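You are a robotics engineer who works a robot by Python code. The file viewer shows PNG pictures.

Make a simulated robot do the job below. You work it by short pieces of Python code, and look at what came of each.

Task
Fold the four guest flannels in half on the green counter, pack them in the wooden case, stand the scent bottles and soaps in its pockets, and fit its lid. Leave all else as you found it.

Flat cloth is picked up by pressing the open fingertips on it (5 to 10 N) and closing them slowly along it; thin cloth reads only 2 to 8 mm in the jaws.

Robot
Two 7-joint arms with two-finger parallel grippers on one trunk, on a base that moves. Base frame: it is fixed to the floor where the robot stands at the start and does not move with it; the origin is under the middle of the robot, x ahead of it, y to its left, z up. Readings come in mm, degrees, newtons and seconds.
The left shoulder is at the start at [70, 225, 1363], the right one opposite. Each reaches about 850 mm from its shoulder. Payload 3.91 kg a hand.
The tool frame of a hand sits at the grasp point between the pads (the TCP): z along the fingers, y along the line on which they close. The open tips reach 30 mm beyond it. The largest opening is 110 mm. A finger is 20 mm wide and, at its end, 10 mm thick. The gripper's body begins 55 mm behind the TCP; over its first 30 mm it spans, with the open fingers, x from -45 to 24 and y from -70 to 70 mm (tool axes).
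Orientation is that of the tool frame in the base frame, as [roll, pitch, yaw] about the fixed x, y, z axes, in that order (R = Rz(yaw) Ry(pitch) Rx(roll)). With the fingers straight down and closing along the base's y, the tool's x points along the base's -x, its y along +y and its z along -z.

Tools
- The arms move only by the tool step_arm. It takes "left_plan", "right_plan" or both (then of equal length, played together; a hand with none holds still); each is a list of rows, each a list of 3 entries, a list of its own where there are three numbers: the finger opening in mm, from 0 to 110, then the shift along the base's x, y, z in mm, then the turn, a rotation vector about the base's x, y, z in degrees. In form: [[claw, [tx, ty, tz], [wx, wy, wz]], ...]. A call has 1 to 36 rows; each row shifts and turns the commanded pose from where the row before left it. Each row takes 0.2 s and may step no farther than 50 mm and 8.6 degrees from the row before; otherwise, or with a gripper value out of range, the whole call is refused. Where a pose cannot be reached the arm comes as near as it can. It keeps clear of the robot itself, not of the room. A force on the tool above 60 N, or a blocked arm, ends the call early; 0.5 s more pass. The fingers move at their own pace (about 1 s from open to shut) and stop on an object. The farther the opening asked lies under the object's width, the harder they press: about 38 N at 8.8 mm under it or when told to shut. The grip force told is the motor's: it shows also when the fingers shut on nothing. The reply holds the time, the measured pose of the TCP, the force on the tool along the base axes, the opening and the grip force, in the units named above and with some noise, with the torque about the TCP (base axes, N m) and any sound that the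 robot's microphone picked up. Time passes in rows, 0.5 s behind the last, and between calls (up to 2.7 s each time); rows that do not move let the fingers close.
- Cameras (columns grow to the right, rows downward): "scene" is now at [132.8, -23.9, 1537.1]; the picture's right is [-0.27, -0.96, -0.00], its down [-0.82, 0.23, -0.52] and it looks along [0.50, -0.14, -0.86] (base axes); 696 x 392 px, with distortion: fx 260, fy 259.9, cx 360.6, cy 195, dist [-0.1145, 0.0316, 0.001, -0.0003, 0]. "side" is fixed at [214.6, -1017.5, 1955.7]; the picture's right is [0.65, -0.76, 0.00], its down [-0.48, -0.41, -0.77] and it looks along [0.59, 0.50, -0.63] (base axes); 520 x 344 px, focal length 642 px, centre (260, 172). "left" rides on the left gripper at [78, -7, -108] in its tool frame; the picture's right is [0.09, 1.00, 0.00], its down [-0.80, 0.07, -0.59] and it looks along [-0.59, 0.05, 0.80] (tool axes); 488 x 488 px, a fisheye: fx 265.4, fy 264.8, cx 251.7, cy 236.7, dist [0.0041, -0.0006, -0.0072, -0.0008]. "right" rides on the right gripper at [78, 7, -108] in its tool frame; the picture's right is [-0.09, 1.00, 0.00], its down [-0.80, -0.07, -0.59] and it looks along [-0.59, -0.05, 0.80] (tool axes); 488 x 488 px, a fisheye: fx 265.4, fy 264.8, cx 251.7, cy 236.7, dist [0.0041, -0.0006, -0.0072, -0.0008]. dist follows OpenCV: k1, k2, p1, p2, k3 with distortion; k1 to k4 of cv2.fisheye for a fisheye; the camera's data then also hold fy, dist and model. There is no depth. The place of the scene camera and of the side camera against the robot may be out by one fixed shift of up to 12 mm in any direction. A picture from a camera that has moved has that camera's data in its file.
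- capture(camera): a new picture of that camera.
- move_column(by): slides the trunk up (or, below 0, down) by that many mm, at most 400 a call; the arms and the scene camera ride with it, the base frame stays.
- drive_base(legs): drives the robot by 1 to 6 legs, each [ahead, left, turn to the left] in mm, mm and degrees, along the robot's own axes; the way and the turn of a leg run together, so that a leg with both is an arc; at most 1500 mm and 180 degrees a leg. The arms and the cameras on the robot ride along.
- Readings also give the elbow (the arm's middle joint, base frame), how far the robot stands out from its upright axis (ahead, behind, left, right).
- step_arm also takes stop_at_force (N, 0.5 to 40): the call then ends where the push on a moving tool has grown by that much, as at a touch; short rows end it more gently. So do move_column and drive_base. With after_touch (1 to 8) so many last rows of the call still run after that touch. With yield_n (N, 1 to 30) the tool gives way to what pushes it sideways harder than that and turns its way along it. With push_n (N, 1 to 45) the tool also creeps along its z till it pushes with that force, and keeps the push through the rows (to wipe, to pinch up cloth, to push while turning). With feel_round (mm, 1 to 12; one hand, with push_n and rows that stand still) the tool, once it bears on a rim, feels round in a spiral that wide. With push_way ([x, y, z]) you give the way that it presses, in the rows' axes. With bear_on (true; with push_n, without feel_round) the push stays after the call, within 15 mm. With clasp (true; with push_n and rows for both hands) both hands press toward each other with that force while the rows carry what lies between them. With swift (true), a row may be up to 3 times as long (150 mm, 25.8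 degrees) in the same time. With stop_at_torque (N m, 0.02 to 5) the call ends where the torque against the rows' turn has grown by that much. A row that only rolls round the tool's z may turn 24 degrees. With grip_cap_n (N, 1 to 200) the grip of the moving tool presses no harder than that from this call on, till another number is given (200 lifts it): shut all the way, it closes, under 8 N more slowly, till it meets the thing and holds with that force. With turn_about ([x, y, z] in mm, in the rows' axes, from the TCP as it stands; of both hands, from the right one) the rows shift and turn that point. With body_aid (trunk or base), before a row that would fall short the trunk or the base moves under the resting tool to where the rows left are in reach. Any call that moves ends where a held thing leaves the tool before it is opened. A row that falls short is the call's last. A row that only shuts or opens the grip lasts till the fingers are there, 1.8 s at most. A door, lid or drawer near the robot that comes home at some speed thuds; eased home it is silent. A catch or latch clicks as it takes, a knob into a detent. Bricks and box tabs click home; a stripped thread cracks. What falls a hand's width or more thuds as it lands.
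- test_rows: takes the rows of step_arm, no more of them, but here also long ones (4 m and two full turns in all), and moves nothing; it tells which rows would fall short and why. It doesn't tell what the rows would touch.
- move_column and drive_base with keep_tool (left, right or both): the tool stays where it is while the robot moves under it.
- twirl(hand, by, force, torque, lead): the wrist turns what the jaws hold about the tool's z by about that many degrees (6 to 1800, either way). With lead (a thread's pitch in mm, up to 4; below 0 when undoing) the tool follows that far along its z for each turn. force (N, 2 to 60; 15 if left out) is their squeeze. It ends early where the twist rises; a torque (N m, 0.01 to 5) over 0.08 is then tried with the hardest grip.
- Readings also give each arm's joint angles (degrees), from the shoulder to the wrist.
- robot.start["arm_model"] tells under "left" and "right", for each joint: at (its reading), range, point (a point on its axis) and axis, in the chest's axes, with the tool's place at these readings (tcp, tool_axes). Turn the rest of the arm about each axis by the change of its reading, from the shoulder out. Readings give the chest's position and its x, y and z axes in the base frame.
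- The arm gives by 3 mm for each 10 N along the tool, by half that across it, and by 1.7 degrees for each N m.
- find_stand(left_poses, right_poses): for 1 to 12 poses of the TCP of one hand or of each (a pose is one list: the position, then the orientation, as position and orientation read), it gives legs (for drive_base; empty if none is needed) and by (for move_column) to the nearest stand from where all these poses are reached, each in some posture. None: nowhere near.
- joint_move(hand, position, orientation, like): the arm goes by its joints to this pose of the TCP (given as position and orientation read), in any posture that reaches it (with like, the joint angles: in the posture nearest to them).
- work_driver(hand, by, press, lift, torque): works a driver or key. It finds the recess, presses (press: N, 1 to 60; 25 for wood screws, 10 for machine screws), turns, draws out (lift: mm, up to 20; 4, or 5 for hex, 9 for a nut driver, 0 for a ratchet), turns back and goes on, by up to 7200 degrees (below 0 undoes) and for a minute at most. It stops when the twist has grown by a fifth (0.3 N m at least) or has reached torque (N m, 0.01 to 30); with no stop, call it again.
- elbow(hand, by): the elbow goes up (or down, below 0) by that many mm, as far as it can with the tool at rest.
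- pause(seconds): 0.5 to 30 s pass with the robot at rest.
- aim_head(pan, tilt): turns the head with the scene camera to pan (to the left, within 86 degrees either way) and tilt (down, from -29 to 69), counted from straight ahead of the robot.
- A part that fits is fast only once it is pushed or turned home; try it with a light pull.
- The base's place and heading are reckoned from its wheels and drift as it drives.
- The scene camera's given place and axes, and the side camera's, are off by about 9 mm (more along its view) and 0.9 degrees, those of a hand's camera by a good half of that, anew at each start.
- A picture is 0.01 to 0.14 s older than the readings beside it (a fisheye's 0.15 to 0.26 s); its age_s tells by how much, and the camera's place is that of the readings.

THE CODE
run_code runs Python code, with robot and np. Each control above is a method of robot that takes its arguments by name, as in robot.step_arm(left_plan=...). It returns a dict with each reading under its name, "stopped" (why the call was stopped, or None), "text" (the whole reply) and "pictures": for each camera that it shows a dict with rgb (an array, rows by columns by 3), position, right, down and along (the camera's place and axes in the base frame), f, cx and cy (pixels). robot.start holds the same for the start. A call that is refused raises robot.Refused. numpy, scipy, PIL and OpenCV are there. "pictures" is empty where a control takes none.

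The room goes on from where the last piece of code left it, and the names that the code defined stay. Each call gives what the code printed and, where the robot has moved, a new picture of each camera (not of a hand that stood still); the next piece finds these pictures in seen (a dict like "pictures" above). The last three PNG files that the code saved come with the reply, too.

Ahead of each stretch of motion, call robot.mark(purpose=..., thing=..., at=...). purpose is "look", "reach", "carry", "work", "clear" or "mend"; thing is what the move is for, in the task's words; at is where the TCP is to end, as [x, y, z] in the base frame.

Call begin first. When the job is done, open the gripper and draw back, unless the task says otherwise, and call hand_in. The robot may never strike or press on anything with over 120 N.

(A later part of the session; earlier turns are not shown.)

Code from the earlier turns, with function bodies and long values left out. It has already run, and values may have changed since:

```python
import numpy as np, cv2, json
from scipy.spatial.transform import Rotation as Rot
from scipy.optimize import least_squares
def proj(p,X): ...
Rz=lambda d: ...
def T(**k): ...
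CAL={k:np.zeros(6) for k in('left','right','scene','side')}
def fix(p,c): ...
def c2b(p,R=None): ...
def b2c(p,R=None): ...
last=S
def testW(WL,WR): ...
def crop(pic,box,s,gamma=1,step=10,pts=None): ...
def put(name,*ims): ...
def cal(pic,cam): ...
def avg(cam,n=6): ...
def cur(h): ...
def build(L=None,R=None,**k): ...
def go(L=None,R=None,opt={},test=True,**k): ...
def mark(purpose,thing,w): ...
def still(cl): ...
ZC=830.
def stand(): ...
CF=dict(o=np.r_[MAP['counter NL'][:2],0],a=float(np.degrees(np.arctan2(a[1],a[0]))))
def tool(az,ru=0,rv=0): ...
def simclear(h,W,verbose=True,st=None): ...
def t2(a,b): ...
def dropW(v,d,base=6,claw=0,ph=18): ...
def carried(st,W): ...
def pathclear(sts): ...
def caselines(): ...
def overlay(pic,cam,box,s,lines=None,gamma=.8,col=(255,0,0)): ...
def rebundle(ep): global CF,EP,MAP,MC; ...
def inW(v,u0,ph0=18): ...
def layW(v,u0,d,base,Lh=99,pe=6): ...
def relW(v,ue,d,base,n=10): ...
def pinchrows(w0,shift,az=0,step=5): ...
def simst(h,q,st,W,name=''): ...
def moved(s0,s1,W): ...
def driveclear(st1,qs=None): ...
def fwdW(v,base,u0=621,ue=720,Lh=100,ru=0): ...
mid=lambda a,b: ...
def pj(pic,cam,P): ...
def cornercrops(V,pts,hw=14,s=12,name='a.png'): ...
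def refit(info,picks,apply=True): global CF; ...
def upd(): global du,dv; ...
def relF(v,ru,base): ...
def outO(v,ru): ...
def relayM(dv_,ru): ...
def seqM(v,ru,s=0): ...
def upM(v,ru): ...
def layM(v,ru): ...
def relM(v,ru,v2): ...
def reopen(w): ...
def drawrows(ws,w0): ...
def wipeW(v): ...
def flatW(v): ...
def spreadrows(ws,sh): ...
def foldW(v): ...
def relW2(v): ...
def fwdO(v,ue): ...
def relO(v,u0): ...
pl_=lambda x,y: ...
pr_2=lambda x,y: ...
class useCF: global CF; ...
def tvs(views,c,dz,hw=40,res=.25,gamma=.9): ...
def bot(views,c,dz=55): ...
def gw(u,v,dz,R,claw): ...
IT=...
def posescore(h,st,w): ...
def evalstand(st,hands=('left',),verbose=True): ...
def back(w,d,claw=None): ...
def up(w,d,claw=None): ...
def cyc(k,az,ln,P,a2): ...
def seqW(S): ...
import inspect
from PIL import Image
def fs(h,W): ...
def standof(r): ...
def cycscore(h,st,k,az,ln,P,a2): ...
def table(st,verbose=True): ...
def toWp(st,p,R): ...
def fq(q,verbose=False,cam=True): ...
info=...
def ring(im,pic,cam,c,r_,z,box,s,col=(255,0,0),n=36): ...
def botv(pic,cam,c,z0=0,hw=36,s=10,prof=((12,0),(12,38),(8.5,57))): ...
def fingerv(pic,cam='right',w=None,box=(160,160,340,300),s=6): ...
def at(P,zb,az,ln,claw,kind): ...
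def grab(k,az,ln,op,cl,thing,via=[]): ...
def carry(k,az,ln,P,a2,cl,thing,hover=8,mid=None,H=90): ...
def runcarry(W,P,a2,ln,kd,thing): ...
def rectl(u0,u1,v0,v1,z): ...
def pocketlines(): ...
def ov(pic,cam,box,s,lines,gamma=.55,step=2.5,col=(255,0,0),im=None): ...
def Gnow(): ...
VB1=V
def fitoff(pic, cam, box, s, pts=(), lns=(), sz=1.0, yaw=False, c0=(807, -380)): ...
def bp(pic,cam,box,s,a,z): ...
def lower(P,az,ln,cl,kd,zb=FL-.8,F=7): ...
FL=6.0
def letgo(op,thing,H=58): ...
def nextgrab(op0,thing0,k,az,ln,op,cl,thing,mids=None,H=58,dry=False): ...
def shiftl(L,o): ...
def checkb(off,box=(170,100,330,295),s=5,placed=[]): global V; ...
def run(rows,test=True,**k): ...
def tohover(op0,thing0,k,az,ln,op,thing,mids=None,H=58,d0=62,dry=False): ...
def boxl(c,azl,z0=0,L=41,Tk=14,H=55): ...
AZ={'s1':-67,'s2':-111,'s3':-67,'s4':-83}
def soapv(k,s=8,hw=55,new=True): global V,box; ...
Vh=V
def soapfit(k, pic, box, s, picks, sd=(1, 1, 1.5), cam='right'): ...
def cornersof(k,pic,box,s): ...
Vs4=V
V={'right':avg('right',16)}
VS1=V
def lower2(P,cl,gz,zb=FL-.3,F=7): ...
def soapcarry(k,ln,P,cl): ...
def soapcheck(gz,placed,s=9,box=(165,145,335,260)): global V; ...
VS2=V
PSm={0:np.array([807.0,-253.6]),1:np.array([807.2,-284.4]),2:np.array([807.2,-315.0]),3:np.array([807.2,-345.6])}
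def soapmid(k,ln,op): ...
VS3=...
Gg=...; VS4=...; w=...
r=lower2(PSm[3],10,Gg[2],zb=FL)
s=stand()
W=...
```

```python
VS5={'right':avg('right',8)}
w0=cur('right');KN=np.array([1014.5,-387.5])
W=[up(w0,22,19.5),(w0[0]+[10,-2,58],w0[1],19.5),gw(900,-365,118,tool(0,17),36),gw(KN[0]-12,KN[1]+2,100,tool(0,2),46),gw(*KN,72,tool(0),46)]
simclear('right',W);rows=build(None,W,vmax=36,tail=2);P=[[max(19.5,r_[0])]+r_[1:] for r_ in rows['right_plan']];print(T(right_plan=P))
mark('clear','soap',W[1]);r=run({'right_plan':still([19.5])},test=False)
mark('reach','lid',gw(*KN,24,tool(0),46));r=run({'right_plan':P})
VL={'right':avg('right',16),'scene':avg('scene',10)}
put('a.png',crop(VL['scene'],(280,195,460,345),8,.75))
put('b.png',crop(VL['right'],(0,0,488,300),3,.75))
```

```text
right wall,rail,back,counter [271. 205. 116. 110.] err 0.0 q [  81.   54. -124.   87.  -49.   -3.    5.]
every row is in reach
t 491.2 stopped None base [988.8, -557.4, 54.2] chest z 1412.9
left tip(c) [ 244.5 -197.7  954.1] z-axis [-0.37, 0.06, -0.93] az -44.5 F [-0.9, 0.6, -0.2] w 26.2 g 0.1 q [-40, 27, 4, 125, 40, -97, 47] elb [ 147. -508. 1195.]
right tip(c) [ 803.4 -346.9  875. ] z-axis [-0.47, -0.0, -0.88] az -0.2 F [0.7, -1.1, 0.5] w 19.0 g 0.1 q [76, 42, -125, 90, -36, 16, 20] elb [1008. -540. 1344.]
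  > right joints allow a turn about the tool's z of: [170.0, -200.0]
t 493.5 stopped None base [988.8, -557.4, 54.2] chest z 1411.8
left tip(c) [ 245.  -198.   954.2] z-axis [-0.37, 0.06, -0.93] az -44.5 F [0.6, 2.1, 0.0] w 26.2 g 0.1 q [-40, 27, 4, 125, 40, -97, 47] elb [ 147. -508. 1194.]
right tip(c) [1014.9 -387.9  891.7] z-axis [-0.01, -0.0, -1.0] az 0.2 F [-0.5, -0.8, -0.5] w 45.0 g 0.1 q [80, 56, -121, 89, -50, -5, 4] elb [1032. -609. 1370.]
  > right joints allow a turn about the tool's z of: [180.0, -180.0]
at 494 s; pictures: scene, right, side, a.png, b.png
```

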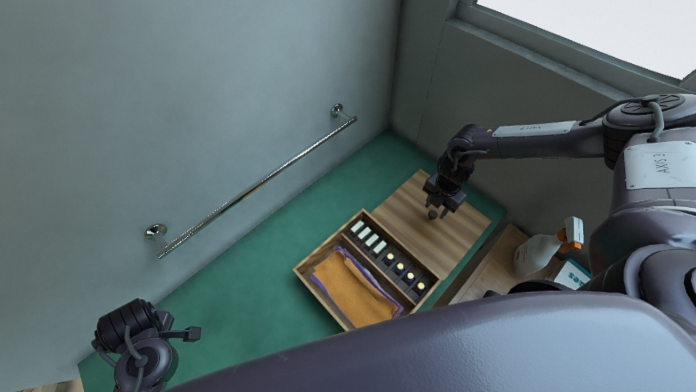

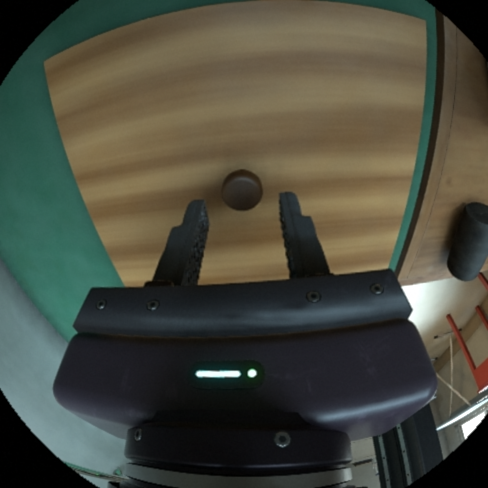

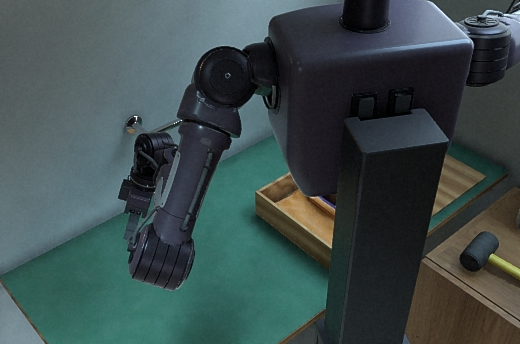

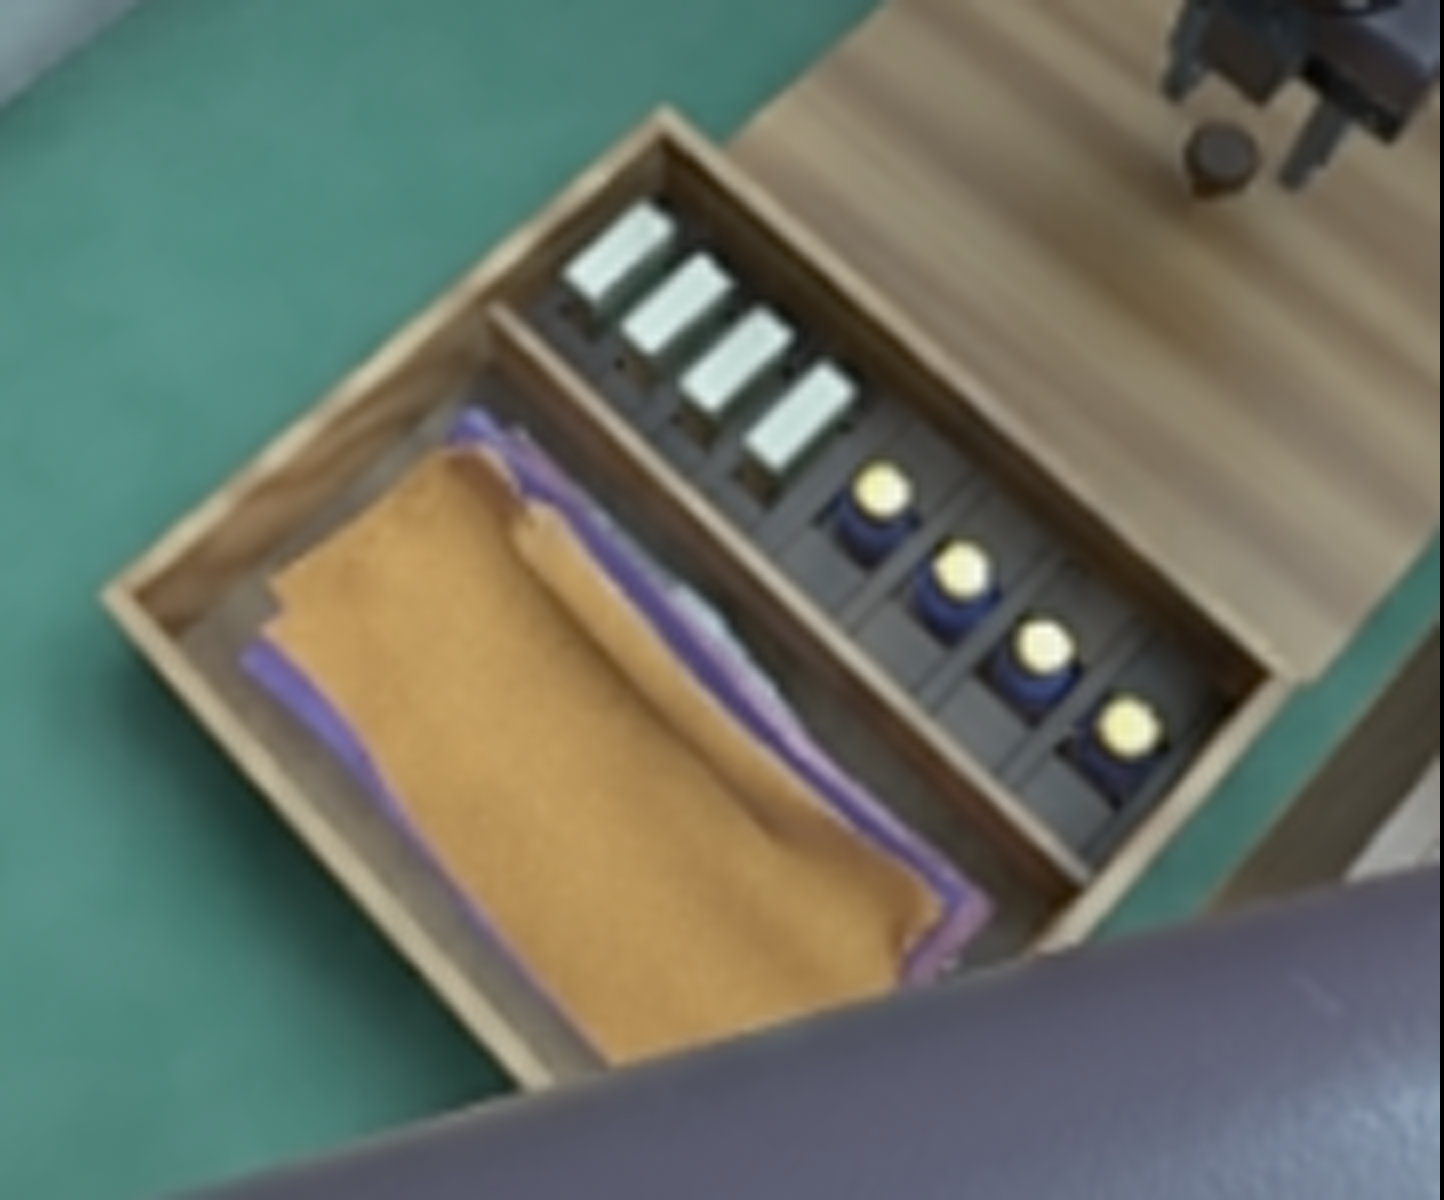

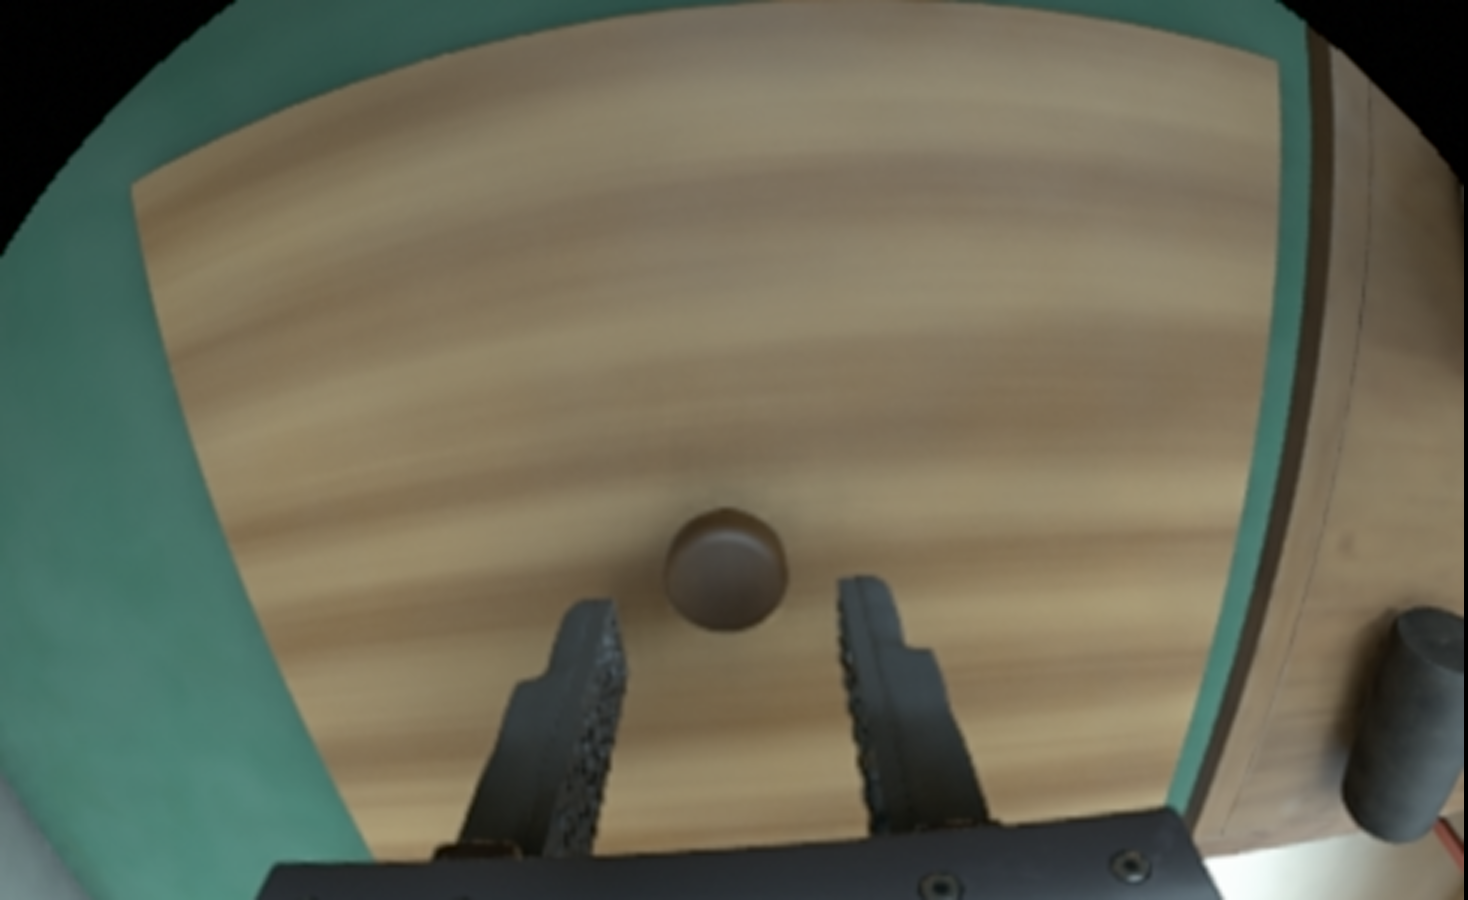

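```python
from scipy.ndimage import map_coordinates
VIEWS={'b0':info[0][0],'B1':VB1['right'],'b4':Vh['right'],'s4':Vs4['right'],'S1':VS1['right'],'S2':VS2['right'],'S3':VS3['right'],'S4':VS4['right'],'S5':VS5['right'],'L':VL['right']}
def rectc(m,z):
    cu,cv,yw,Lu,Lv=m[:5];M=Rz(yw)
    return [M@[i*Lu/2,j*Lv/2,0]+[cu,cv,z] for i,j in((1,1),(1,-1),(-1,-1),(-1,1))]   # sides: 0 far(+u), 1 front(-v), 2 near(-u), 3 back(+v)
def edgeobs(pic,m,ztop,zbot,half=6,cam='right',ymax=268):
    rgb=np.asarray(pic['rgb'],float);ch=rgb[...,0]-rgb[...,1];br=rgb.sum(2)+1
    cp=b2c(np.array(cal(pic,cam)['position'],float))-[0,0,ZC];out=[];C=rectc(m,0);c0=np.r_[m[:2],0]
    for k in range(4):
        A,B=C[k],C[(k+1)%4];n3=(A+B)/2-c0;n3/=np.linalg.norm(n3);top_=(cp-A)@n3<0;z=ztop if top_ else zbot
        for t_ in np.arange(.02,.985,.015):
            P=A+(B-A)*t_+[0,0,z]
            d3=c2b(P+[0,0,ZC])-np.array(pic['position'])
            if d3@np.array(pic['along'])/np.linalg.norm(d3)<.42:continue
            q,q2,q3=pj(pic,cam,[P,P+(B-A)*.003,P+n3]);tt=q2-q;tt/=np.linalg.norm(tt);n=np.array([-tt[1],tt[0]]);n*=np.sign(n@(q3-q))
            ss=np.arange(-half-3,half+3.01,.25);X=q+ss[:,None]*n
            if X.min()<1 or X[:,0].max()>rgb.shape[1]-2 or X[:,1].max()>ymax:continue
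            v=map_coordinates(ch,X.T[::-1],order=1);b=map_coordinates(br,X.T[::-1],order=1)
            g=v[:-8]-v[8:];i=np.argmax(g)+4
            if i<12 or i>len(ss)-13:continue
            vi,vo=v[i-12:i-7].mean(),v[i+8:i+13].mean()
            if not(vi/b[i-12:i-7].mean()>.025 and vo/b[i+8:i+13].mean()<-.1 and b[i-12:i+13].min()>45):continue
            mid_=(vi+vo)/2;j=i-8+np.argmax(v[i-8:i+9]<mid_);s0=ss[j-1]+.25*(v[j-1]-mid_)/(v[j-1]-v[j])
            out.append((k,t_,top_,q+s0*n,n))
    return out
mc=[723.2,-379.8,-.3,268.5,305.5];ml=[1015,-387.5,0,271,306]
OB={}
for nm,pic in VIEWS.items():
    OB[nm,'c']=edgeobs(pic,mc,73.4,0);OB[nm,'l']=edgeobs(pic,ml,9.4,4)
    print(nm,{o:[(k,int(tp),sum(1 for e in OB[nm,o] if e[0]==k)) for k,tp in sorted({(e[0],e[2]) for e in OB[nm,o]})] for o in'cl'})
def drawobs(nm):
    im=crop(VIEWS[nm],(0,0,488,290),1,.7).copy()
    for o,col in(('c',(255,0,0)),('l',(255,255,0))):
        for e in OB.get((nm,o),[]):cv2.circle(im,tuple(int(a+.5) for a in e[3]),1,col,-1)
    return im
ks=list(VIEWS);Image.fromarray(np.vstack([np.hstack([drawobs(k) if k else np.zeros((290,488,3),np.uint8) for k in r_]) for r_ in(ks[:3],ks[3:6],ks[6:9],ks[9:]+[None,None])])).save('a.png')
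```

```text
b0 {'c': [(2, 1, 17), (3, 1, 52)], 'l': []}
B1 {'c': [(1, 0, 37), (2, 1, 2)], 'l': [(0, 1, 5), (1, 0, 41), (2, 0, 5)]}
b4 {'c': [(0, 1, 6), (2, 1, 17)], 'l': [(0, 1, 18), (3, 1, 59)]}
s4 {'c': [], 'l': [(0, 1, 65), (1, 1, 20), (3, 1, 21)]}
S1 {'c': [(0, 1, 13), (3, 1, 34)], 'l': [(3, 1, 48)]}
S2 {'c': [(0, 0, 36), (3, 1, 32)], 'l': [(2, 1, 51), (3, 1, 10)]}
S3 {'c': [(0, 0, 52), (3, 1, 34)], 'l': [(2, 1, 57), (3, 1, 11)]}
S4 {'c': [(0, 0, 47), (3, 1, 31)], 'l': [(2, 1, 65), (3, 1, 11)]}
S5 {'c': [(0, 0, 54), (3, 1, 12)], 'l': [(2, 1, 59), (3, 1, 10)]}
L {'c': [], 'l': [(0, 1, 31), (1, 1, 60), (3, 1, 53)]}
at 494 s; pictures: a.png
```

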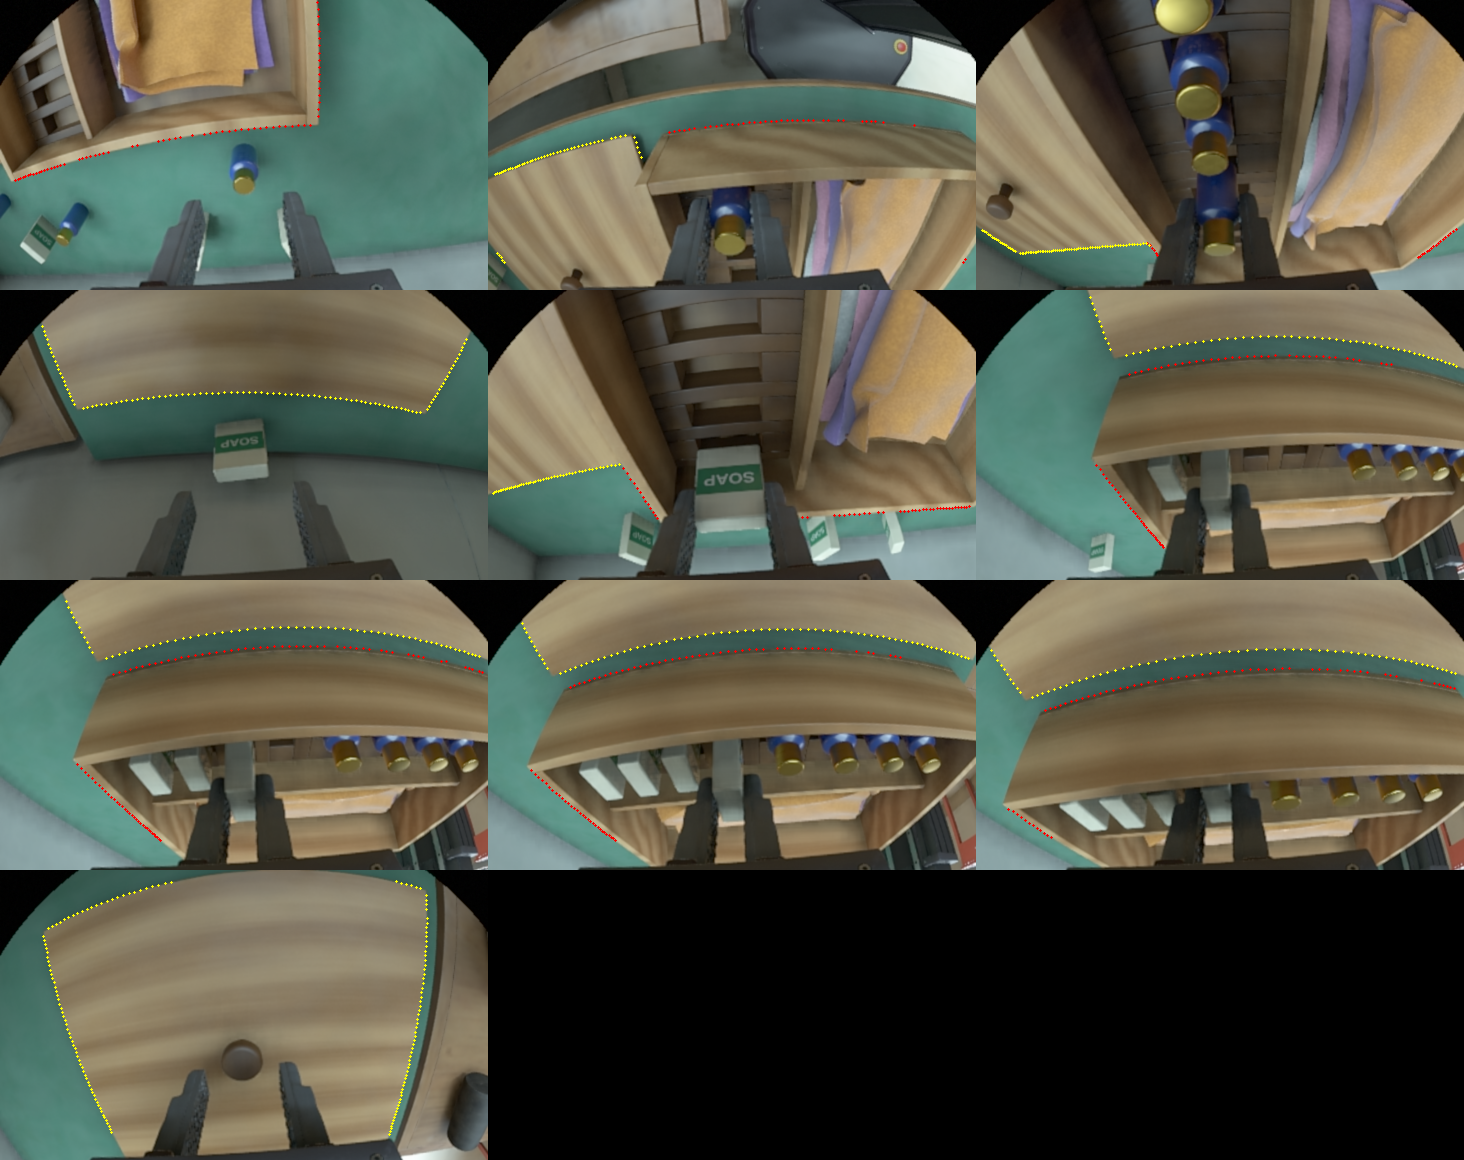

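```python
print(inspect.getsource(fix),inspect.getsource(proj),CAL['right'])
def campic(pic,cx,dv_):
    p=dict(cal(pic,'right'));M=np.array([p['right'],p['down'],p['along']],float).T
    M2=Rot.from_rotvec(dv_[3:],degrees=True).as_matrix()@M@Rot.from_rotvec(cx[:3],degrees=True).as_matrix()
    p['position']=np.array(p['position'],float)+M@cx[3:]+dv_[:3];p['right'],p['down'],p['along']=M2.T;return p
def pjp(p,P):return np.reshape(proj(p,c2b(np.array(P,float).reshape(-1,3)+[0,0,ZC])),(-1,2))
MAN=[('B1',0,(1,-1,0,73.4),(130+101/6-.5,110+453/6-.5)),('B1',0,(1,-1,8,73.4),(130+203/6-.5,110+515/6-.5))]
def bundle2(names,camprior=(.25,1.0),verbose=True):
    def un(x):return x[:6],x[6:13],x[13:19],x[19:21],x[21:].reshape(-1,6)
    def res(x,split=False):
        c,l,cx,b,dv_=un(x);o=[];lab=[]
        for i,nm in enumerate(names):
            p=campic(VIEWS[nm],cx,dv_[i])
            for ob,m,zt,zb in(('c',c,c[5],b[0]),('l',l,l[5],l[6])):
                E=OB.get((nm,ob),[])
                if not E:continue
                C=np.array(rectc(m,0));k=np.array([e[0] for e in E]);t_=np.array([e[1] for e in E])[:,None];tp=np.array([e[2] for e in E])
                P=C[k]+(C[(k+1)%4]-C[k])*t_;P[:,2]=np.where(tp,zt,zb)
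                r_=((pjp(p,P)-np.array([e[3] for e in E]))*np.array([e[4] for e in E])).sum(1)-np.where(tp,0,b[1] if ob=='c' else 0)
                cnt=np.bincount(k)[k];w=np.sqrt(np.minimum(1,6/cnt))/.35*np.where(tp,1,.5)
                o.append(r_*w)
                for kk in set(k):lab.append((nm,ob,int(kk),round(r_[k==kk].mean(),2),round(r_[k==kk].std(),2)))
            for n_,ob,(a,b_,t0,z),uv in MAN:
                if n_==nm:
                    P=Rz(c[2])@[a*(c[3]/2-t0),b_*(c[4]/2-t0),0]+[c[0],c[1],c[5]];o.append((pjp(p,P)[0]-uv)/.7)
        o+=[cx[:3]/camprior[0],cx[3:]/camprior[1],(dv_[:,:3]/.5).ravel(),(dv_[:,3:]/.12).ravel(),[b[0]/1,b[1]/.5,(l[6]-4)/3,(c[5]-73.4)/2,(l[5]-9.4)/2]]
        return lab if split else np.concatenate(o)
    x0=np.r_[mc,73.4,ml,9.4,4,np.zeros(8),np.zeros(6*len(names))]
    r=least_squares(res,x0,loss='soft_l1',f_scale=1.5);c,l,cx,b,dv_=un(r.x);sd=np.sqrt(np.diag(np.linalg.inv(r.jac.T@r.jac)))
    print('case',c.round(2),'+-',sd[:6].round(2));print('lid',l.round(2),'+-',sd[6:13].round(2));print('cam',cx.round(2),'b',b.round(2),'cost',round(r.cost,1))
    if verbose:print(dv_.round(1));print(res(r.x,True))
    return c,l,cx,dv_
c_,l_,cx_,dv_=bundle2(list(VIEWS))
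bundle2(list(VIEWS),(.01,.01),False);
```

```text
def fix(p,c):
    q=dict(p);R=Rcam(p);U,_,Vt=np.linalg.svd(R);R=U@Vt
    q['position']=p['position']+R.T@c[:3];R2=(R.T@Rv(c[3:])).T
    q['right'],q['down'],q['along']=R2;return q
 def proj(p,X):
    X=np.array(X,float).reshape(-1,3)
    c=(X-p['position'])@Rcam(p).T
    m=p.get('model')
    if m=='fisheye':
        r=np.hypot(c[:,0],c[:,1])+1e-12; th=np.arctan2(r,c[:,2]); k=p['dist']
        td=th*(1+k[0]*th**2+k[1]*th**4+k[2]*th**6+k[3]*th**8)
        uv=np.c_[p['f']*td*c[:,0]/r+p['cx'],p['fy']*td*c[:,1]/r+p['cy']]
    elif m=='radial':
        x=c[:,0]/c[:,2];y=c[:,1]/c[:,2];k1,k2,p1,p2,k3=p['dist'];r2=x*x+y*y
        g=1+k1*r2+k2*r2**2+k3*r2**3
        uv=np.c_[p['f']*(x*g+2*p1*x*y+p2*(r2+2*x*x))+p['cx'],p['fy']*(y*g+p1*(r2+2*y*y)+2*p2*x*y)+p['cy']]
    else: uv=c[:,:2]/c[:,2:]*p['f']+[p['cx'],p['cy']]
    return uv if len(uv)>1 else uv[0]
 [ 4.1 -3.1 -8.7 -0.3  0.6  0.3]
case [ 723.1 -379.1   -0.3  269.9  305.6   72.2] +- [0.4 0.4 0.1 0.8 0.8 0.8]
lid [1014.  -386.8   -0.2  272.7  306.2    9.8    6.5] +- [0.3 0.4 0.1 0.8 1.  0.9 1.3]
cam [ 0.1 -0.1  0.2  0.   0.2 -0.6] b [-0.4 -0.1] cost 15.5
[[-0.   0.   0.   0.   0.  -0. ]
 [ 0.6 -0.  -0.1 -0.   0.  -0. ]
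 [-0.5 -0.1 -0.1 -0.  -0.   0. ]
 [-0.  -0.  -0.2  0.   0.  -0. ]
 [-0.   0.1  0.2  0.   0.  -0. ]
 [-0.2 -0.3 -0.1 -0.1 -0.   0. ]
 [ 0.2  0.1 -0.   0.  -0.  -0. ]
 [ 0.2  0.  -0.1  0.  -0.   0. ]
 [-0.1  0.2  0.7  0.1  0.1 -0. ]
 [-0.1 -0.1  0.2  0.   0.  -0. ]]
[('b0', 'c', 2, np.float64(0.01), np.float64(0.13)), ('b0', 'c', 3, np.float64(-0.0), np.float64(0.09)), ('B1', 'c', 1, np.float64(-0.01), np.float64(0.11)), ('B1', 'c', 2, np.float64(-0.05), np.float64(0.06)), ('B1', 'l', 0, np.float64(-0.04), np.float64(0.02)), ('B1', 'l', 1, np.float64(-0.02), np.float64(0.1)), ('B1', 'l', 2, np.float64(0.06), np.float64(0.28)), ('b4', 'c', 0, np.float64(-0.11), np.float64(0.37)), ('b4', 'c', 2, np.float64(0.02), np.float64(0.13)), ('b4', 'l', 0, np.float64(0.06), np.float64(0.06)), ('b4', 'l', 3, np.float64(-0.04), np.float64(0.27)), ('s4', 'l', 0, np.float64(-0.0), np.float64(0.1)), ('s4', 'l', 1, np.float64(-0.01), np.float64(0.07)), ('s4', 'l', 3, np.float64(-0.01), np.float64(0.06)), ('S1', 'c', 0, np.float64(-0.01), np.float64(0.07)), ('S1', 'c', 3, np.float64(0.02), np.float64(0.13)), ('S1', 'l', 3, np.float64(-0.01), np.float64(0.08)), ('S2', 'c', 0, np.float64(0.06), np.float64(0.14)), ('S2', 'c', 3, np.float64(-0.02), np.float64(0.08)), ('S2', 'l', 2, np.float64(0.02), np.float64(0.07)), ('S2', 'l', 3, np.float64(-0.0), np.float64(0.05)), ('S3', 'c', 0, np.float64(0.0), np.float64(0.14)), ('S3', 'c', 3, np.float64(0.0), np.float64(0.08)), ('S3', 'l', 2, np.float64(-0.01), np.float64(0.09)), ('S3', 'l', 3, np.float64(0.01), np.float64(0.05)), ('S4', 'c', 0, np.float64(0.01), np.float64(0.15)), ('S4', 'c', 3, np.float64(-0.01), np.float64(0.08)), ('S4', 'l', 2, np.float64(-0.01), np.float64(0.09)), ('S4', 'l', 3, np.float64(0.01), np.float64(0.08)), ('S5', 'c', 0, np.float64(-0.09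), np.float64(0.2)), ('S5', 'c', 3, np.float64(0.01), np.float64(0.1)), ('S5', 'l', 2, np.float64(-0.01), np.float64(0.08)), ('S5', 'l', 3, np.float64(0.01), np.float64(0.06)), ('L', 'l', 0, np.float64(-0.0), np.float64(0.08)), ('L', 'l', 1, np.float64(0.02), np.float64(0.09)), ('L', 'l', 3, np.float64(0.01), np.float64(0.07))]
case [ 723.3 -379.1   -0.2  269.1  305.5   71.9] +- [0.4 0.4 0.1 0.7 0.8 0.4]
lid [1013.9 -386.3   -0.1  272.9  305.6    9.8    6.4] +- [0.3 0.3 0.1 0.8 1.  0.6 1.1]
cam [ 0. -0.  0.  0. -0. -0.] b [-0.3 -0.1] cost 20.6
at 494 s; pictures: none, as the robot has not moved
```

```python
np.set_printoptions(precision=2,suppress=True);print(c_,l_)
put('a.png',crop(VIEWS['B1'],(110,120,190,200),9,.6),crop(VIEWS['b4'],(0,175,60,235),12,.5))
ims=[]
for nm in('L','b4','B1'):
    p=campic(VIEWS[nm],cx_,dv_[list(VIEWS).index(nm)]);uv=pjp(p,[l_[0],l_[1],26])[0];hw=30 if nm=='L' else 22;bx=(max(0,int(uv[0])-hw),int(uv[1])-hw,max(0,int(uv[0])-hw)+2*hw,int(uv[1])+hw);s_=int(260/hw)
    im=crop(VIEWS[nm],bx,s_,.55).copy();a=np.linspace(0,2*np.pi,40)
    for r_,z,col in((13,40,(255,0,0)),(13,28,(0,255,0)),(6,9.8,(0,255,255))):
        for q in pjp(p,np.c_[l_[0]+r_*np.cos(a),l_[1]+r_*np.sin(a),0*a+z]):cv2.circle(im,(int((q[0]-bx[0]+.5)*s_),int((q[1]-bx[1]+.5)*s_)),1,col,-1)
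    ims.append(im)
put('b.png',*ims)
```

```text
[ 723.14 -379.12   -0.26  269.92  305.6    72.15] [1014.   -386.82   -0.19  272.73  306.18    9.77    6.5 ]
at 494 s; pictures: a.png, b.png
```

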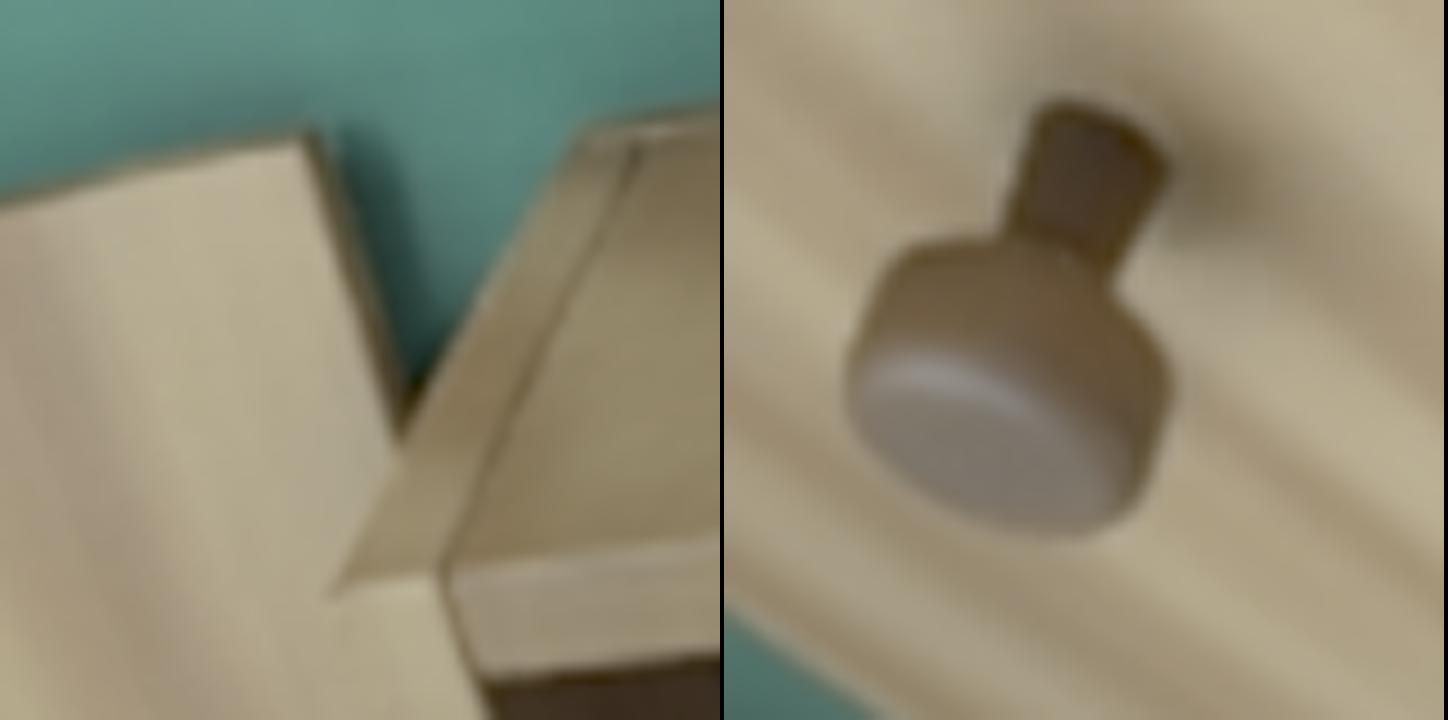

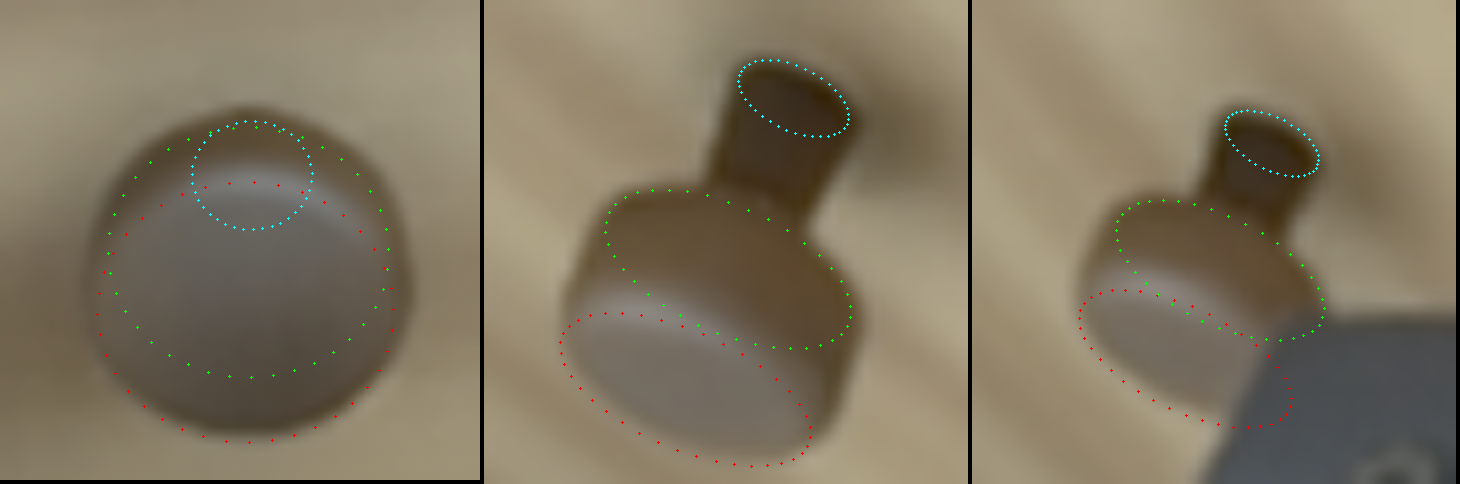

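```python
KN=l_[:2].copy();CC=c_[:2].copy();GK=27
g=gw(*KN,GK,tool(0),44);mark('reach','lid',g)
rows=build(None,[back(g,22),g],vmax=22);rows['right_plan']+=still([44,17,17]);r=run(rows)
Gg=Gnow();Rg=cur('right')[1];print('G at grip',Gg,Rot.from_matrix(Rg@tool(0).T).as_rotvec(degrees=True))
F0=np.array(last['right_contact_force']);VG={'right':avg('right',8)}
w=last['right_gripper_width']
if 24<w<33:
    def lidw(c,rise,yaw=0):return gw(c[0],c[1],GK+rise,tool(yaw),17)
    W=[lidw(KN,25),lidw(KN,78),lidw(KN+[-25,1],102),lidw(CC+[45,-1],102),lidw(CC,92,-.07),lidw(CC,79,-.07)]
    mark('carry','lid',lidw(CC,66));simclear('right',W);r=go(None,W,vmax=27,tail=3)
    VH={'right':avg('right',12),'scene':avg('scene',10),'side':avg('side',10)};print(Gnow(),Rot.from_matrix(cur('right')[1]@tool(0).T).as_rotvec(degrees=True))
```

```text
t 495.4 stopped None base [988.8, -557.4, 54.2] chest z 1411.9
left tip(c) [ 244.7 -197.9  954.2] z-axis [-0.37, 0.06, -0.93] az -44.5 F [0.7, 2.2, -0.2] w 26.2 g 0.0 q [-40, 27, 4, 125, 40, -97, 47] elb [ 147. -508. 1195.]
right tip(c) [1013.7 -386.7  847.5] z-axis [0.01, -0.0, -1.0] az 0.2 F [-0.1, -0.2, 0.9] w 28.9 g 38.1 q [74, 52, -121, 82, -45, -5, 3] elb [1024. -590. 1345.]
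  > right joints allow a turn about the tool's z of: [190.0, -180.0]
G at grip [1013.64 -386.69   27.5 ] [-0.1  -0.3   0.21]
right wall,rail,back,counter [303. 235. 116. 100.] err 0.0 q [  70.   30. -109.  112.  -69.  -27.   51.]
rows 20
t 499.6 stopped None base [988.8, -557.4, 54.2] chest z 1411.4
left tip(c) [ 243.9 -197.4  953.7] z-axis [-0.37, 0.06, -0.93] az -44.5 F [0.7, 1.5, 0.6] w 26.2 g 0.0 q [-40, 27, 4, 125, 40, -97, 47] elb [ 147. -508. 1194.]
right tip(c) [ 722.7 -378.5  925.6] z-axis [-0.0, 0.0, -1.0] az -0.3 F [1.3, -1.4, -3.9] w 28.9 g 37.7 q [75, 28, -115, 114, -65, -25, 55] elb [ 972. -479. 1331.]
  > right joints allow a turn about the tool's z of: [120.0, -240.0]
[ 722.69 -378.55  105.6 ] [ 0.1   0.1  -0.29]
at 500 s; pictures: scene, right, side
```

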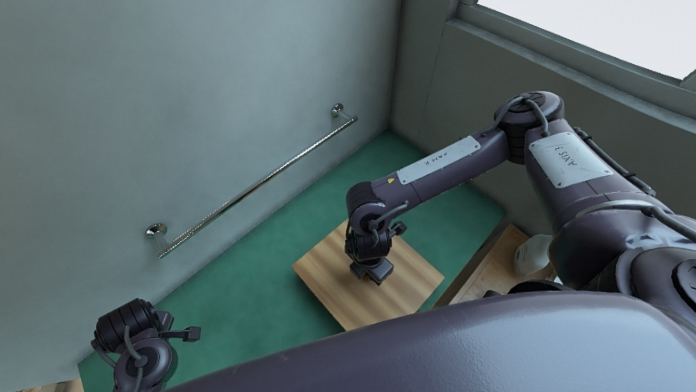

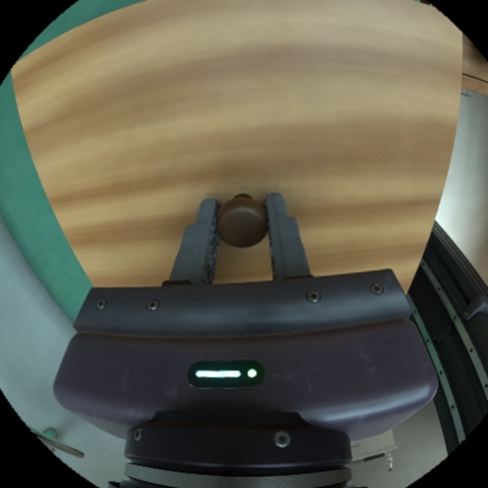

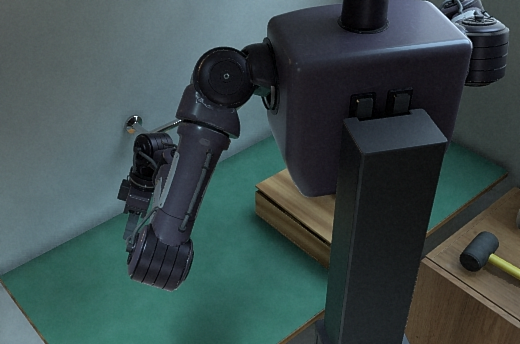

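```python
def camT(pic):
    p=cal(pic,'right');M=np.array([p['right'],p['down'],p['along']],float).T;return b2c(np.array(p['position'],float),M)
def lidpose(pic):
    pg,Mg=camT(VG['right']);pn,Mn=camT(pic);D=Mn@Mg.T
    c=D@(np.r_[KN,ZC+9.8]-pg)+pn-[0,0,ZC];return c,Rot.from_matrix(D@Rz(l_[2])).as_rotvec(degrees=True)
c,rv=lidpose(VH['right']);print('lid top centre',c,'rot',rv,'case',c_[:3])
VIEWS['G']=VG['right'];OB['G','l']=edgeobs(VG['right'],l_,9.8,6.5);OB['G','c']=[]
c2_,l2_,_,_=bundle2(list(VIEWS),verbose=False)
a=np.asarray(VG['right']['rgb'],float);b=np.asarray(VH['right']['rgb'],float)
ga=cv2.GaussianBlur(a.mean(2),(0,0),.8);gb=cv2.GaussianBlur(b.mean(2),(0,0),.8)
ea=np.hypot(*np.gradient(ga));eb=np.hypot(*np.gradient(gb))
im=np.clip(np.dstack([ea,eb,eb])*22,0,255).astype(np.uint8)[:300];Image.fromarray(cv2.resize(im,None,fx=3,fy=3,interpolation=cv2.INTER_CUBIC)).save('a.png')
put('b.png',crop(VH['side'],(240,155,350,280),8,.7))
```

```text
lid top centre [ 723.22 -378.66   87.89] rot [ 0.22  0.34 -0.66] case [ 723.14 -379.12   -0.26]
case [ 723.17 -379.11   -0.27  269.87  305.59   72.16] +- [0.43 0.43 0.1  0.77 0.79 0.76]
lid [1014.01 -386.85   -0.19  272.76  306.18    9.8     6.58] +- [0.34 0.34 0.09 0.76 1.   0.88 1.24]
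cam [ 0.11 -0.06  0.16  0.02  0.25 -0.51] b [-0.35 -0.11] cost 16.7
at 500 s; pictures: a.png, b.png
```

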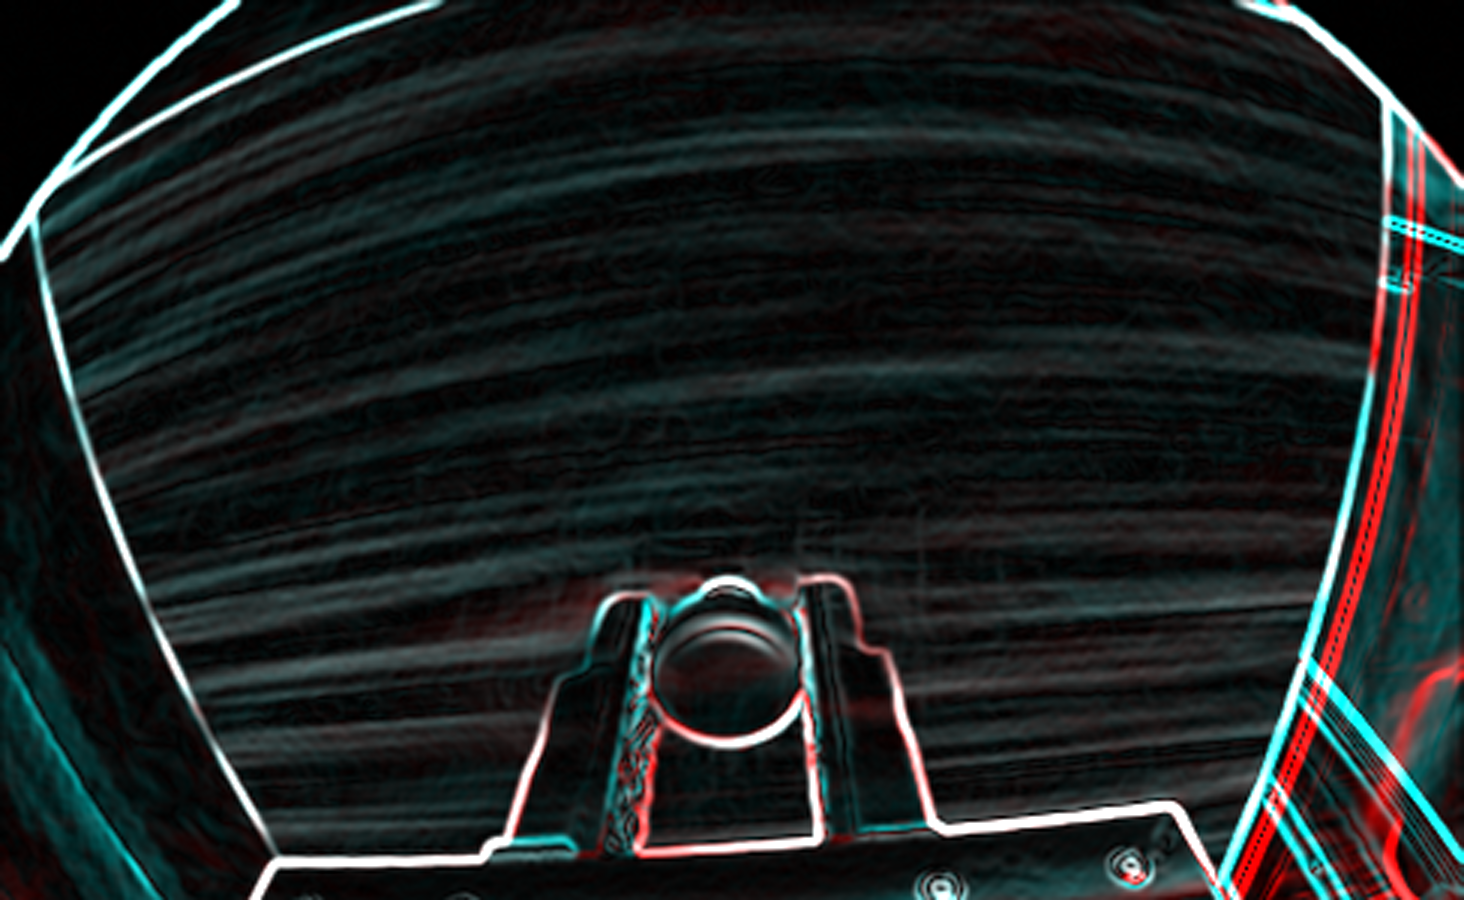

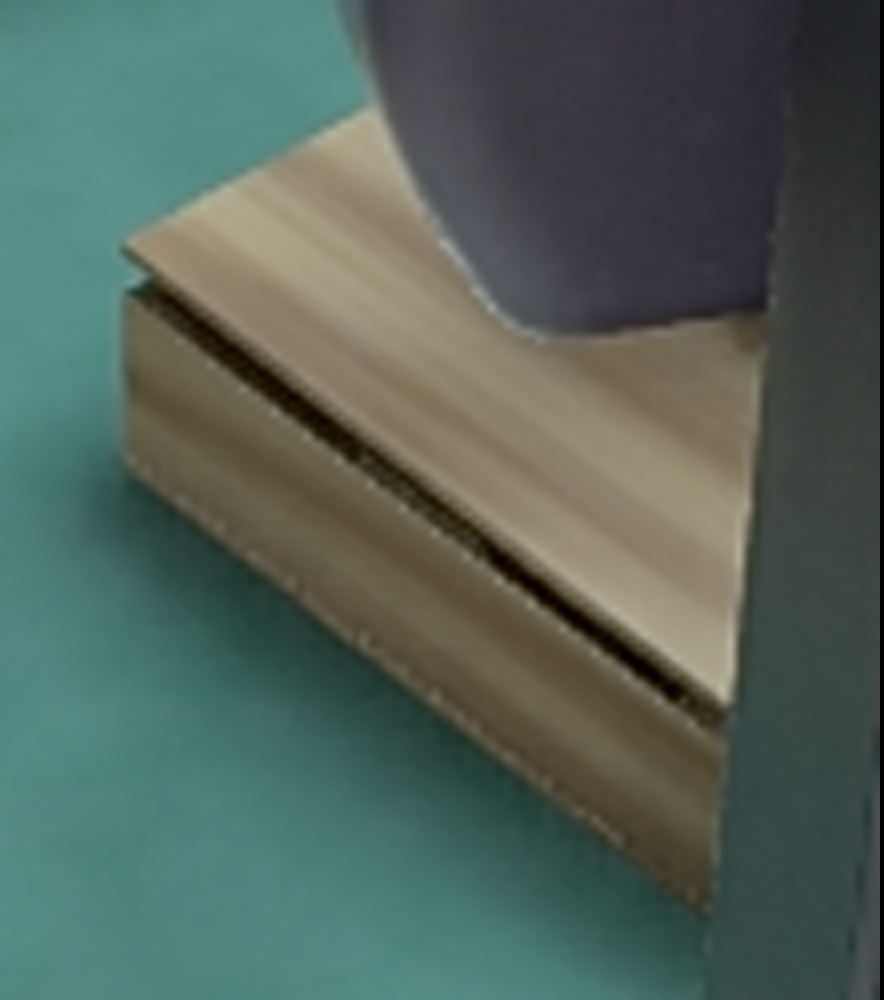

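```python
Mcb=Rz(CF['a']);corr=Mcb@np.array([-.22,-.34,.40]);d=Mcb@np.array([-.05,-.45,-2.5])
rows=[[17,d.round(2).tolist(),corr.round(2).tolist()]]+[[17,[0,0,-2.5],[0,0,0]]]*5
r=run({'right_plan':rows},stop_at_force=9);print(r['text'][r['text'].find('right_position'):][:330])
VP={'right':avg('right',8),'side':avg('side',10)};print(lidpose(VP['right']));put('b.png',crop(VP['side'],(240,155,350,280),8,.7))
```

```text
t 501.5 stopped stopped in row 6 (right hand): the force on the tool changed by as much as was asked; the commanded pose now lies on the row's line, as far along as the tool got base [988.8, -557.4, 54.2] chest z 1411.3
left tip(c) [ 244.  -197.4  953.8] z-axis [-0.37, 0.06, -0.93] az -44.5 F [0.6, 1.7, 0.3] w 26.2 g 0.0 q [-40, 27, 4, 125, 40, -97, 47] elb [ 147. -507. 1194.]
right tip(c) [ 722.7 -378.7  915.5] z-axis [0.01, -0.0, -1.0] az 0.2 F [0.4, -0.5, -1.1] w 28.9 g 37.5 q [74, 27, -115, 112, -64, -26, 54] elb [ 967. -477. 1325.]
  > right joints allow a turn about the tool's z of: [130.0, -240.0]
  > stopped in row 6 (right hand): the force on the tool changed by as much as was asked; the commanded pose now lies on the row's line, as far along as the tool got
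right_position: [1233.5, -360.3, 945.5]
right_orientation: [179.9, -0.3, -7.0]
right_contact_force: [0.4, -0.5, -1.1]
right_torque: [0.11, 0.04, -0.01]
right_gripper_width: 28.9
right_grip_force: 37.5
right_joint angles: [73.6, 27.1, -115.4, 111.9, -64.2, -25.7, 53.7]
right_elbow: [1464.0, -489.0, 1325.0]
right joints allow a tu
(array([ 723.2 , -378.99,   77.6 ]), array([-0.03, -0.  , -0.15]))
at 501 s; pictures: scene, right, side, b.png
```

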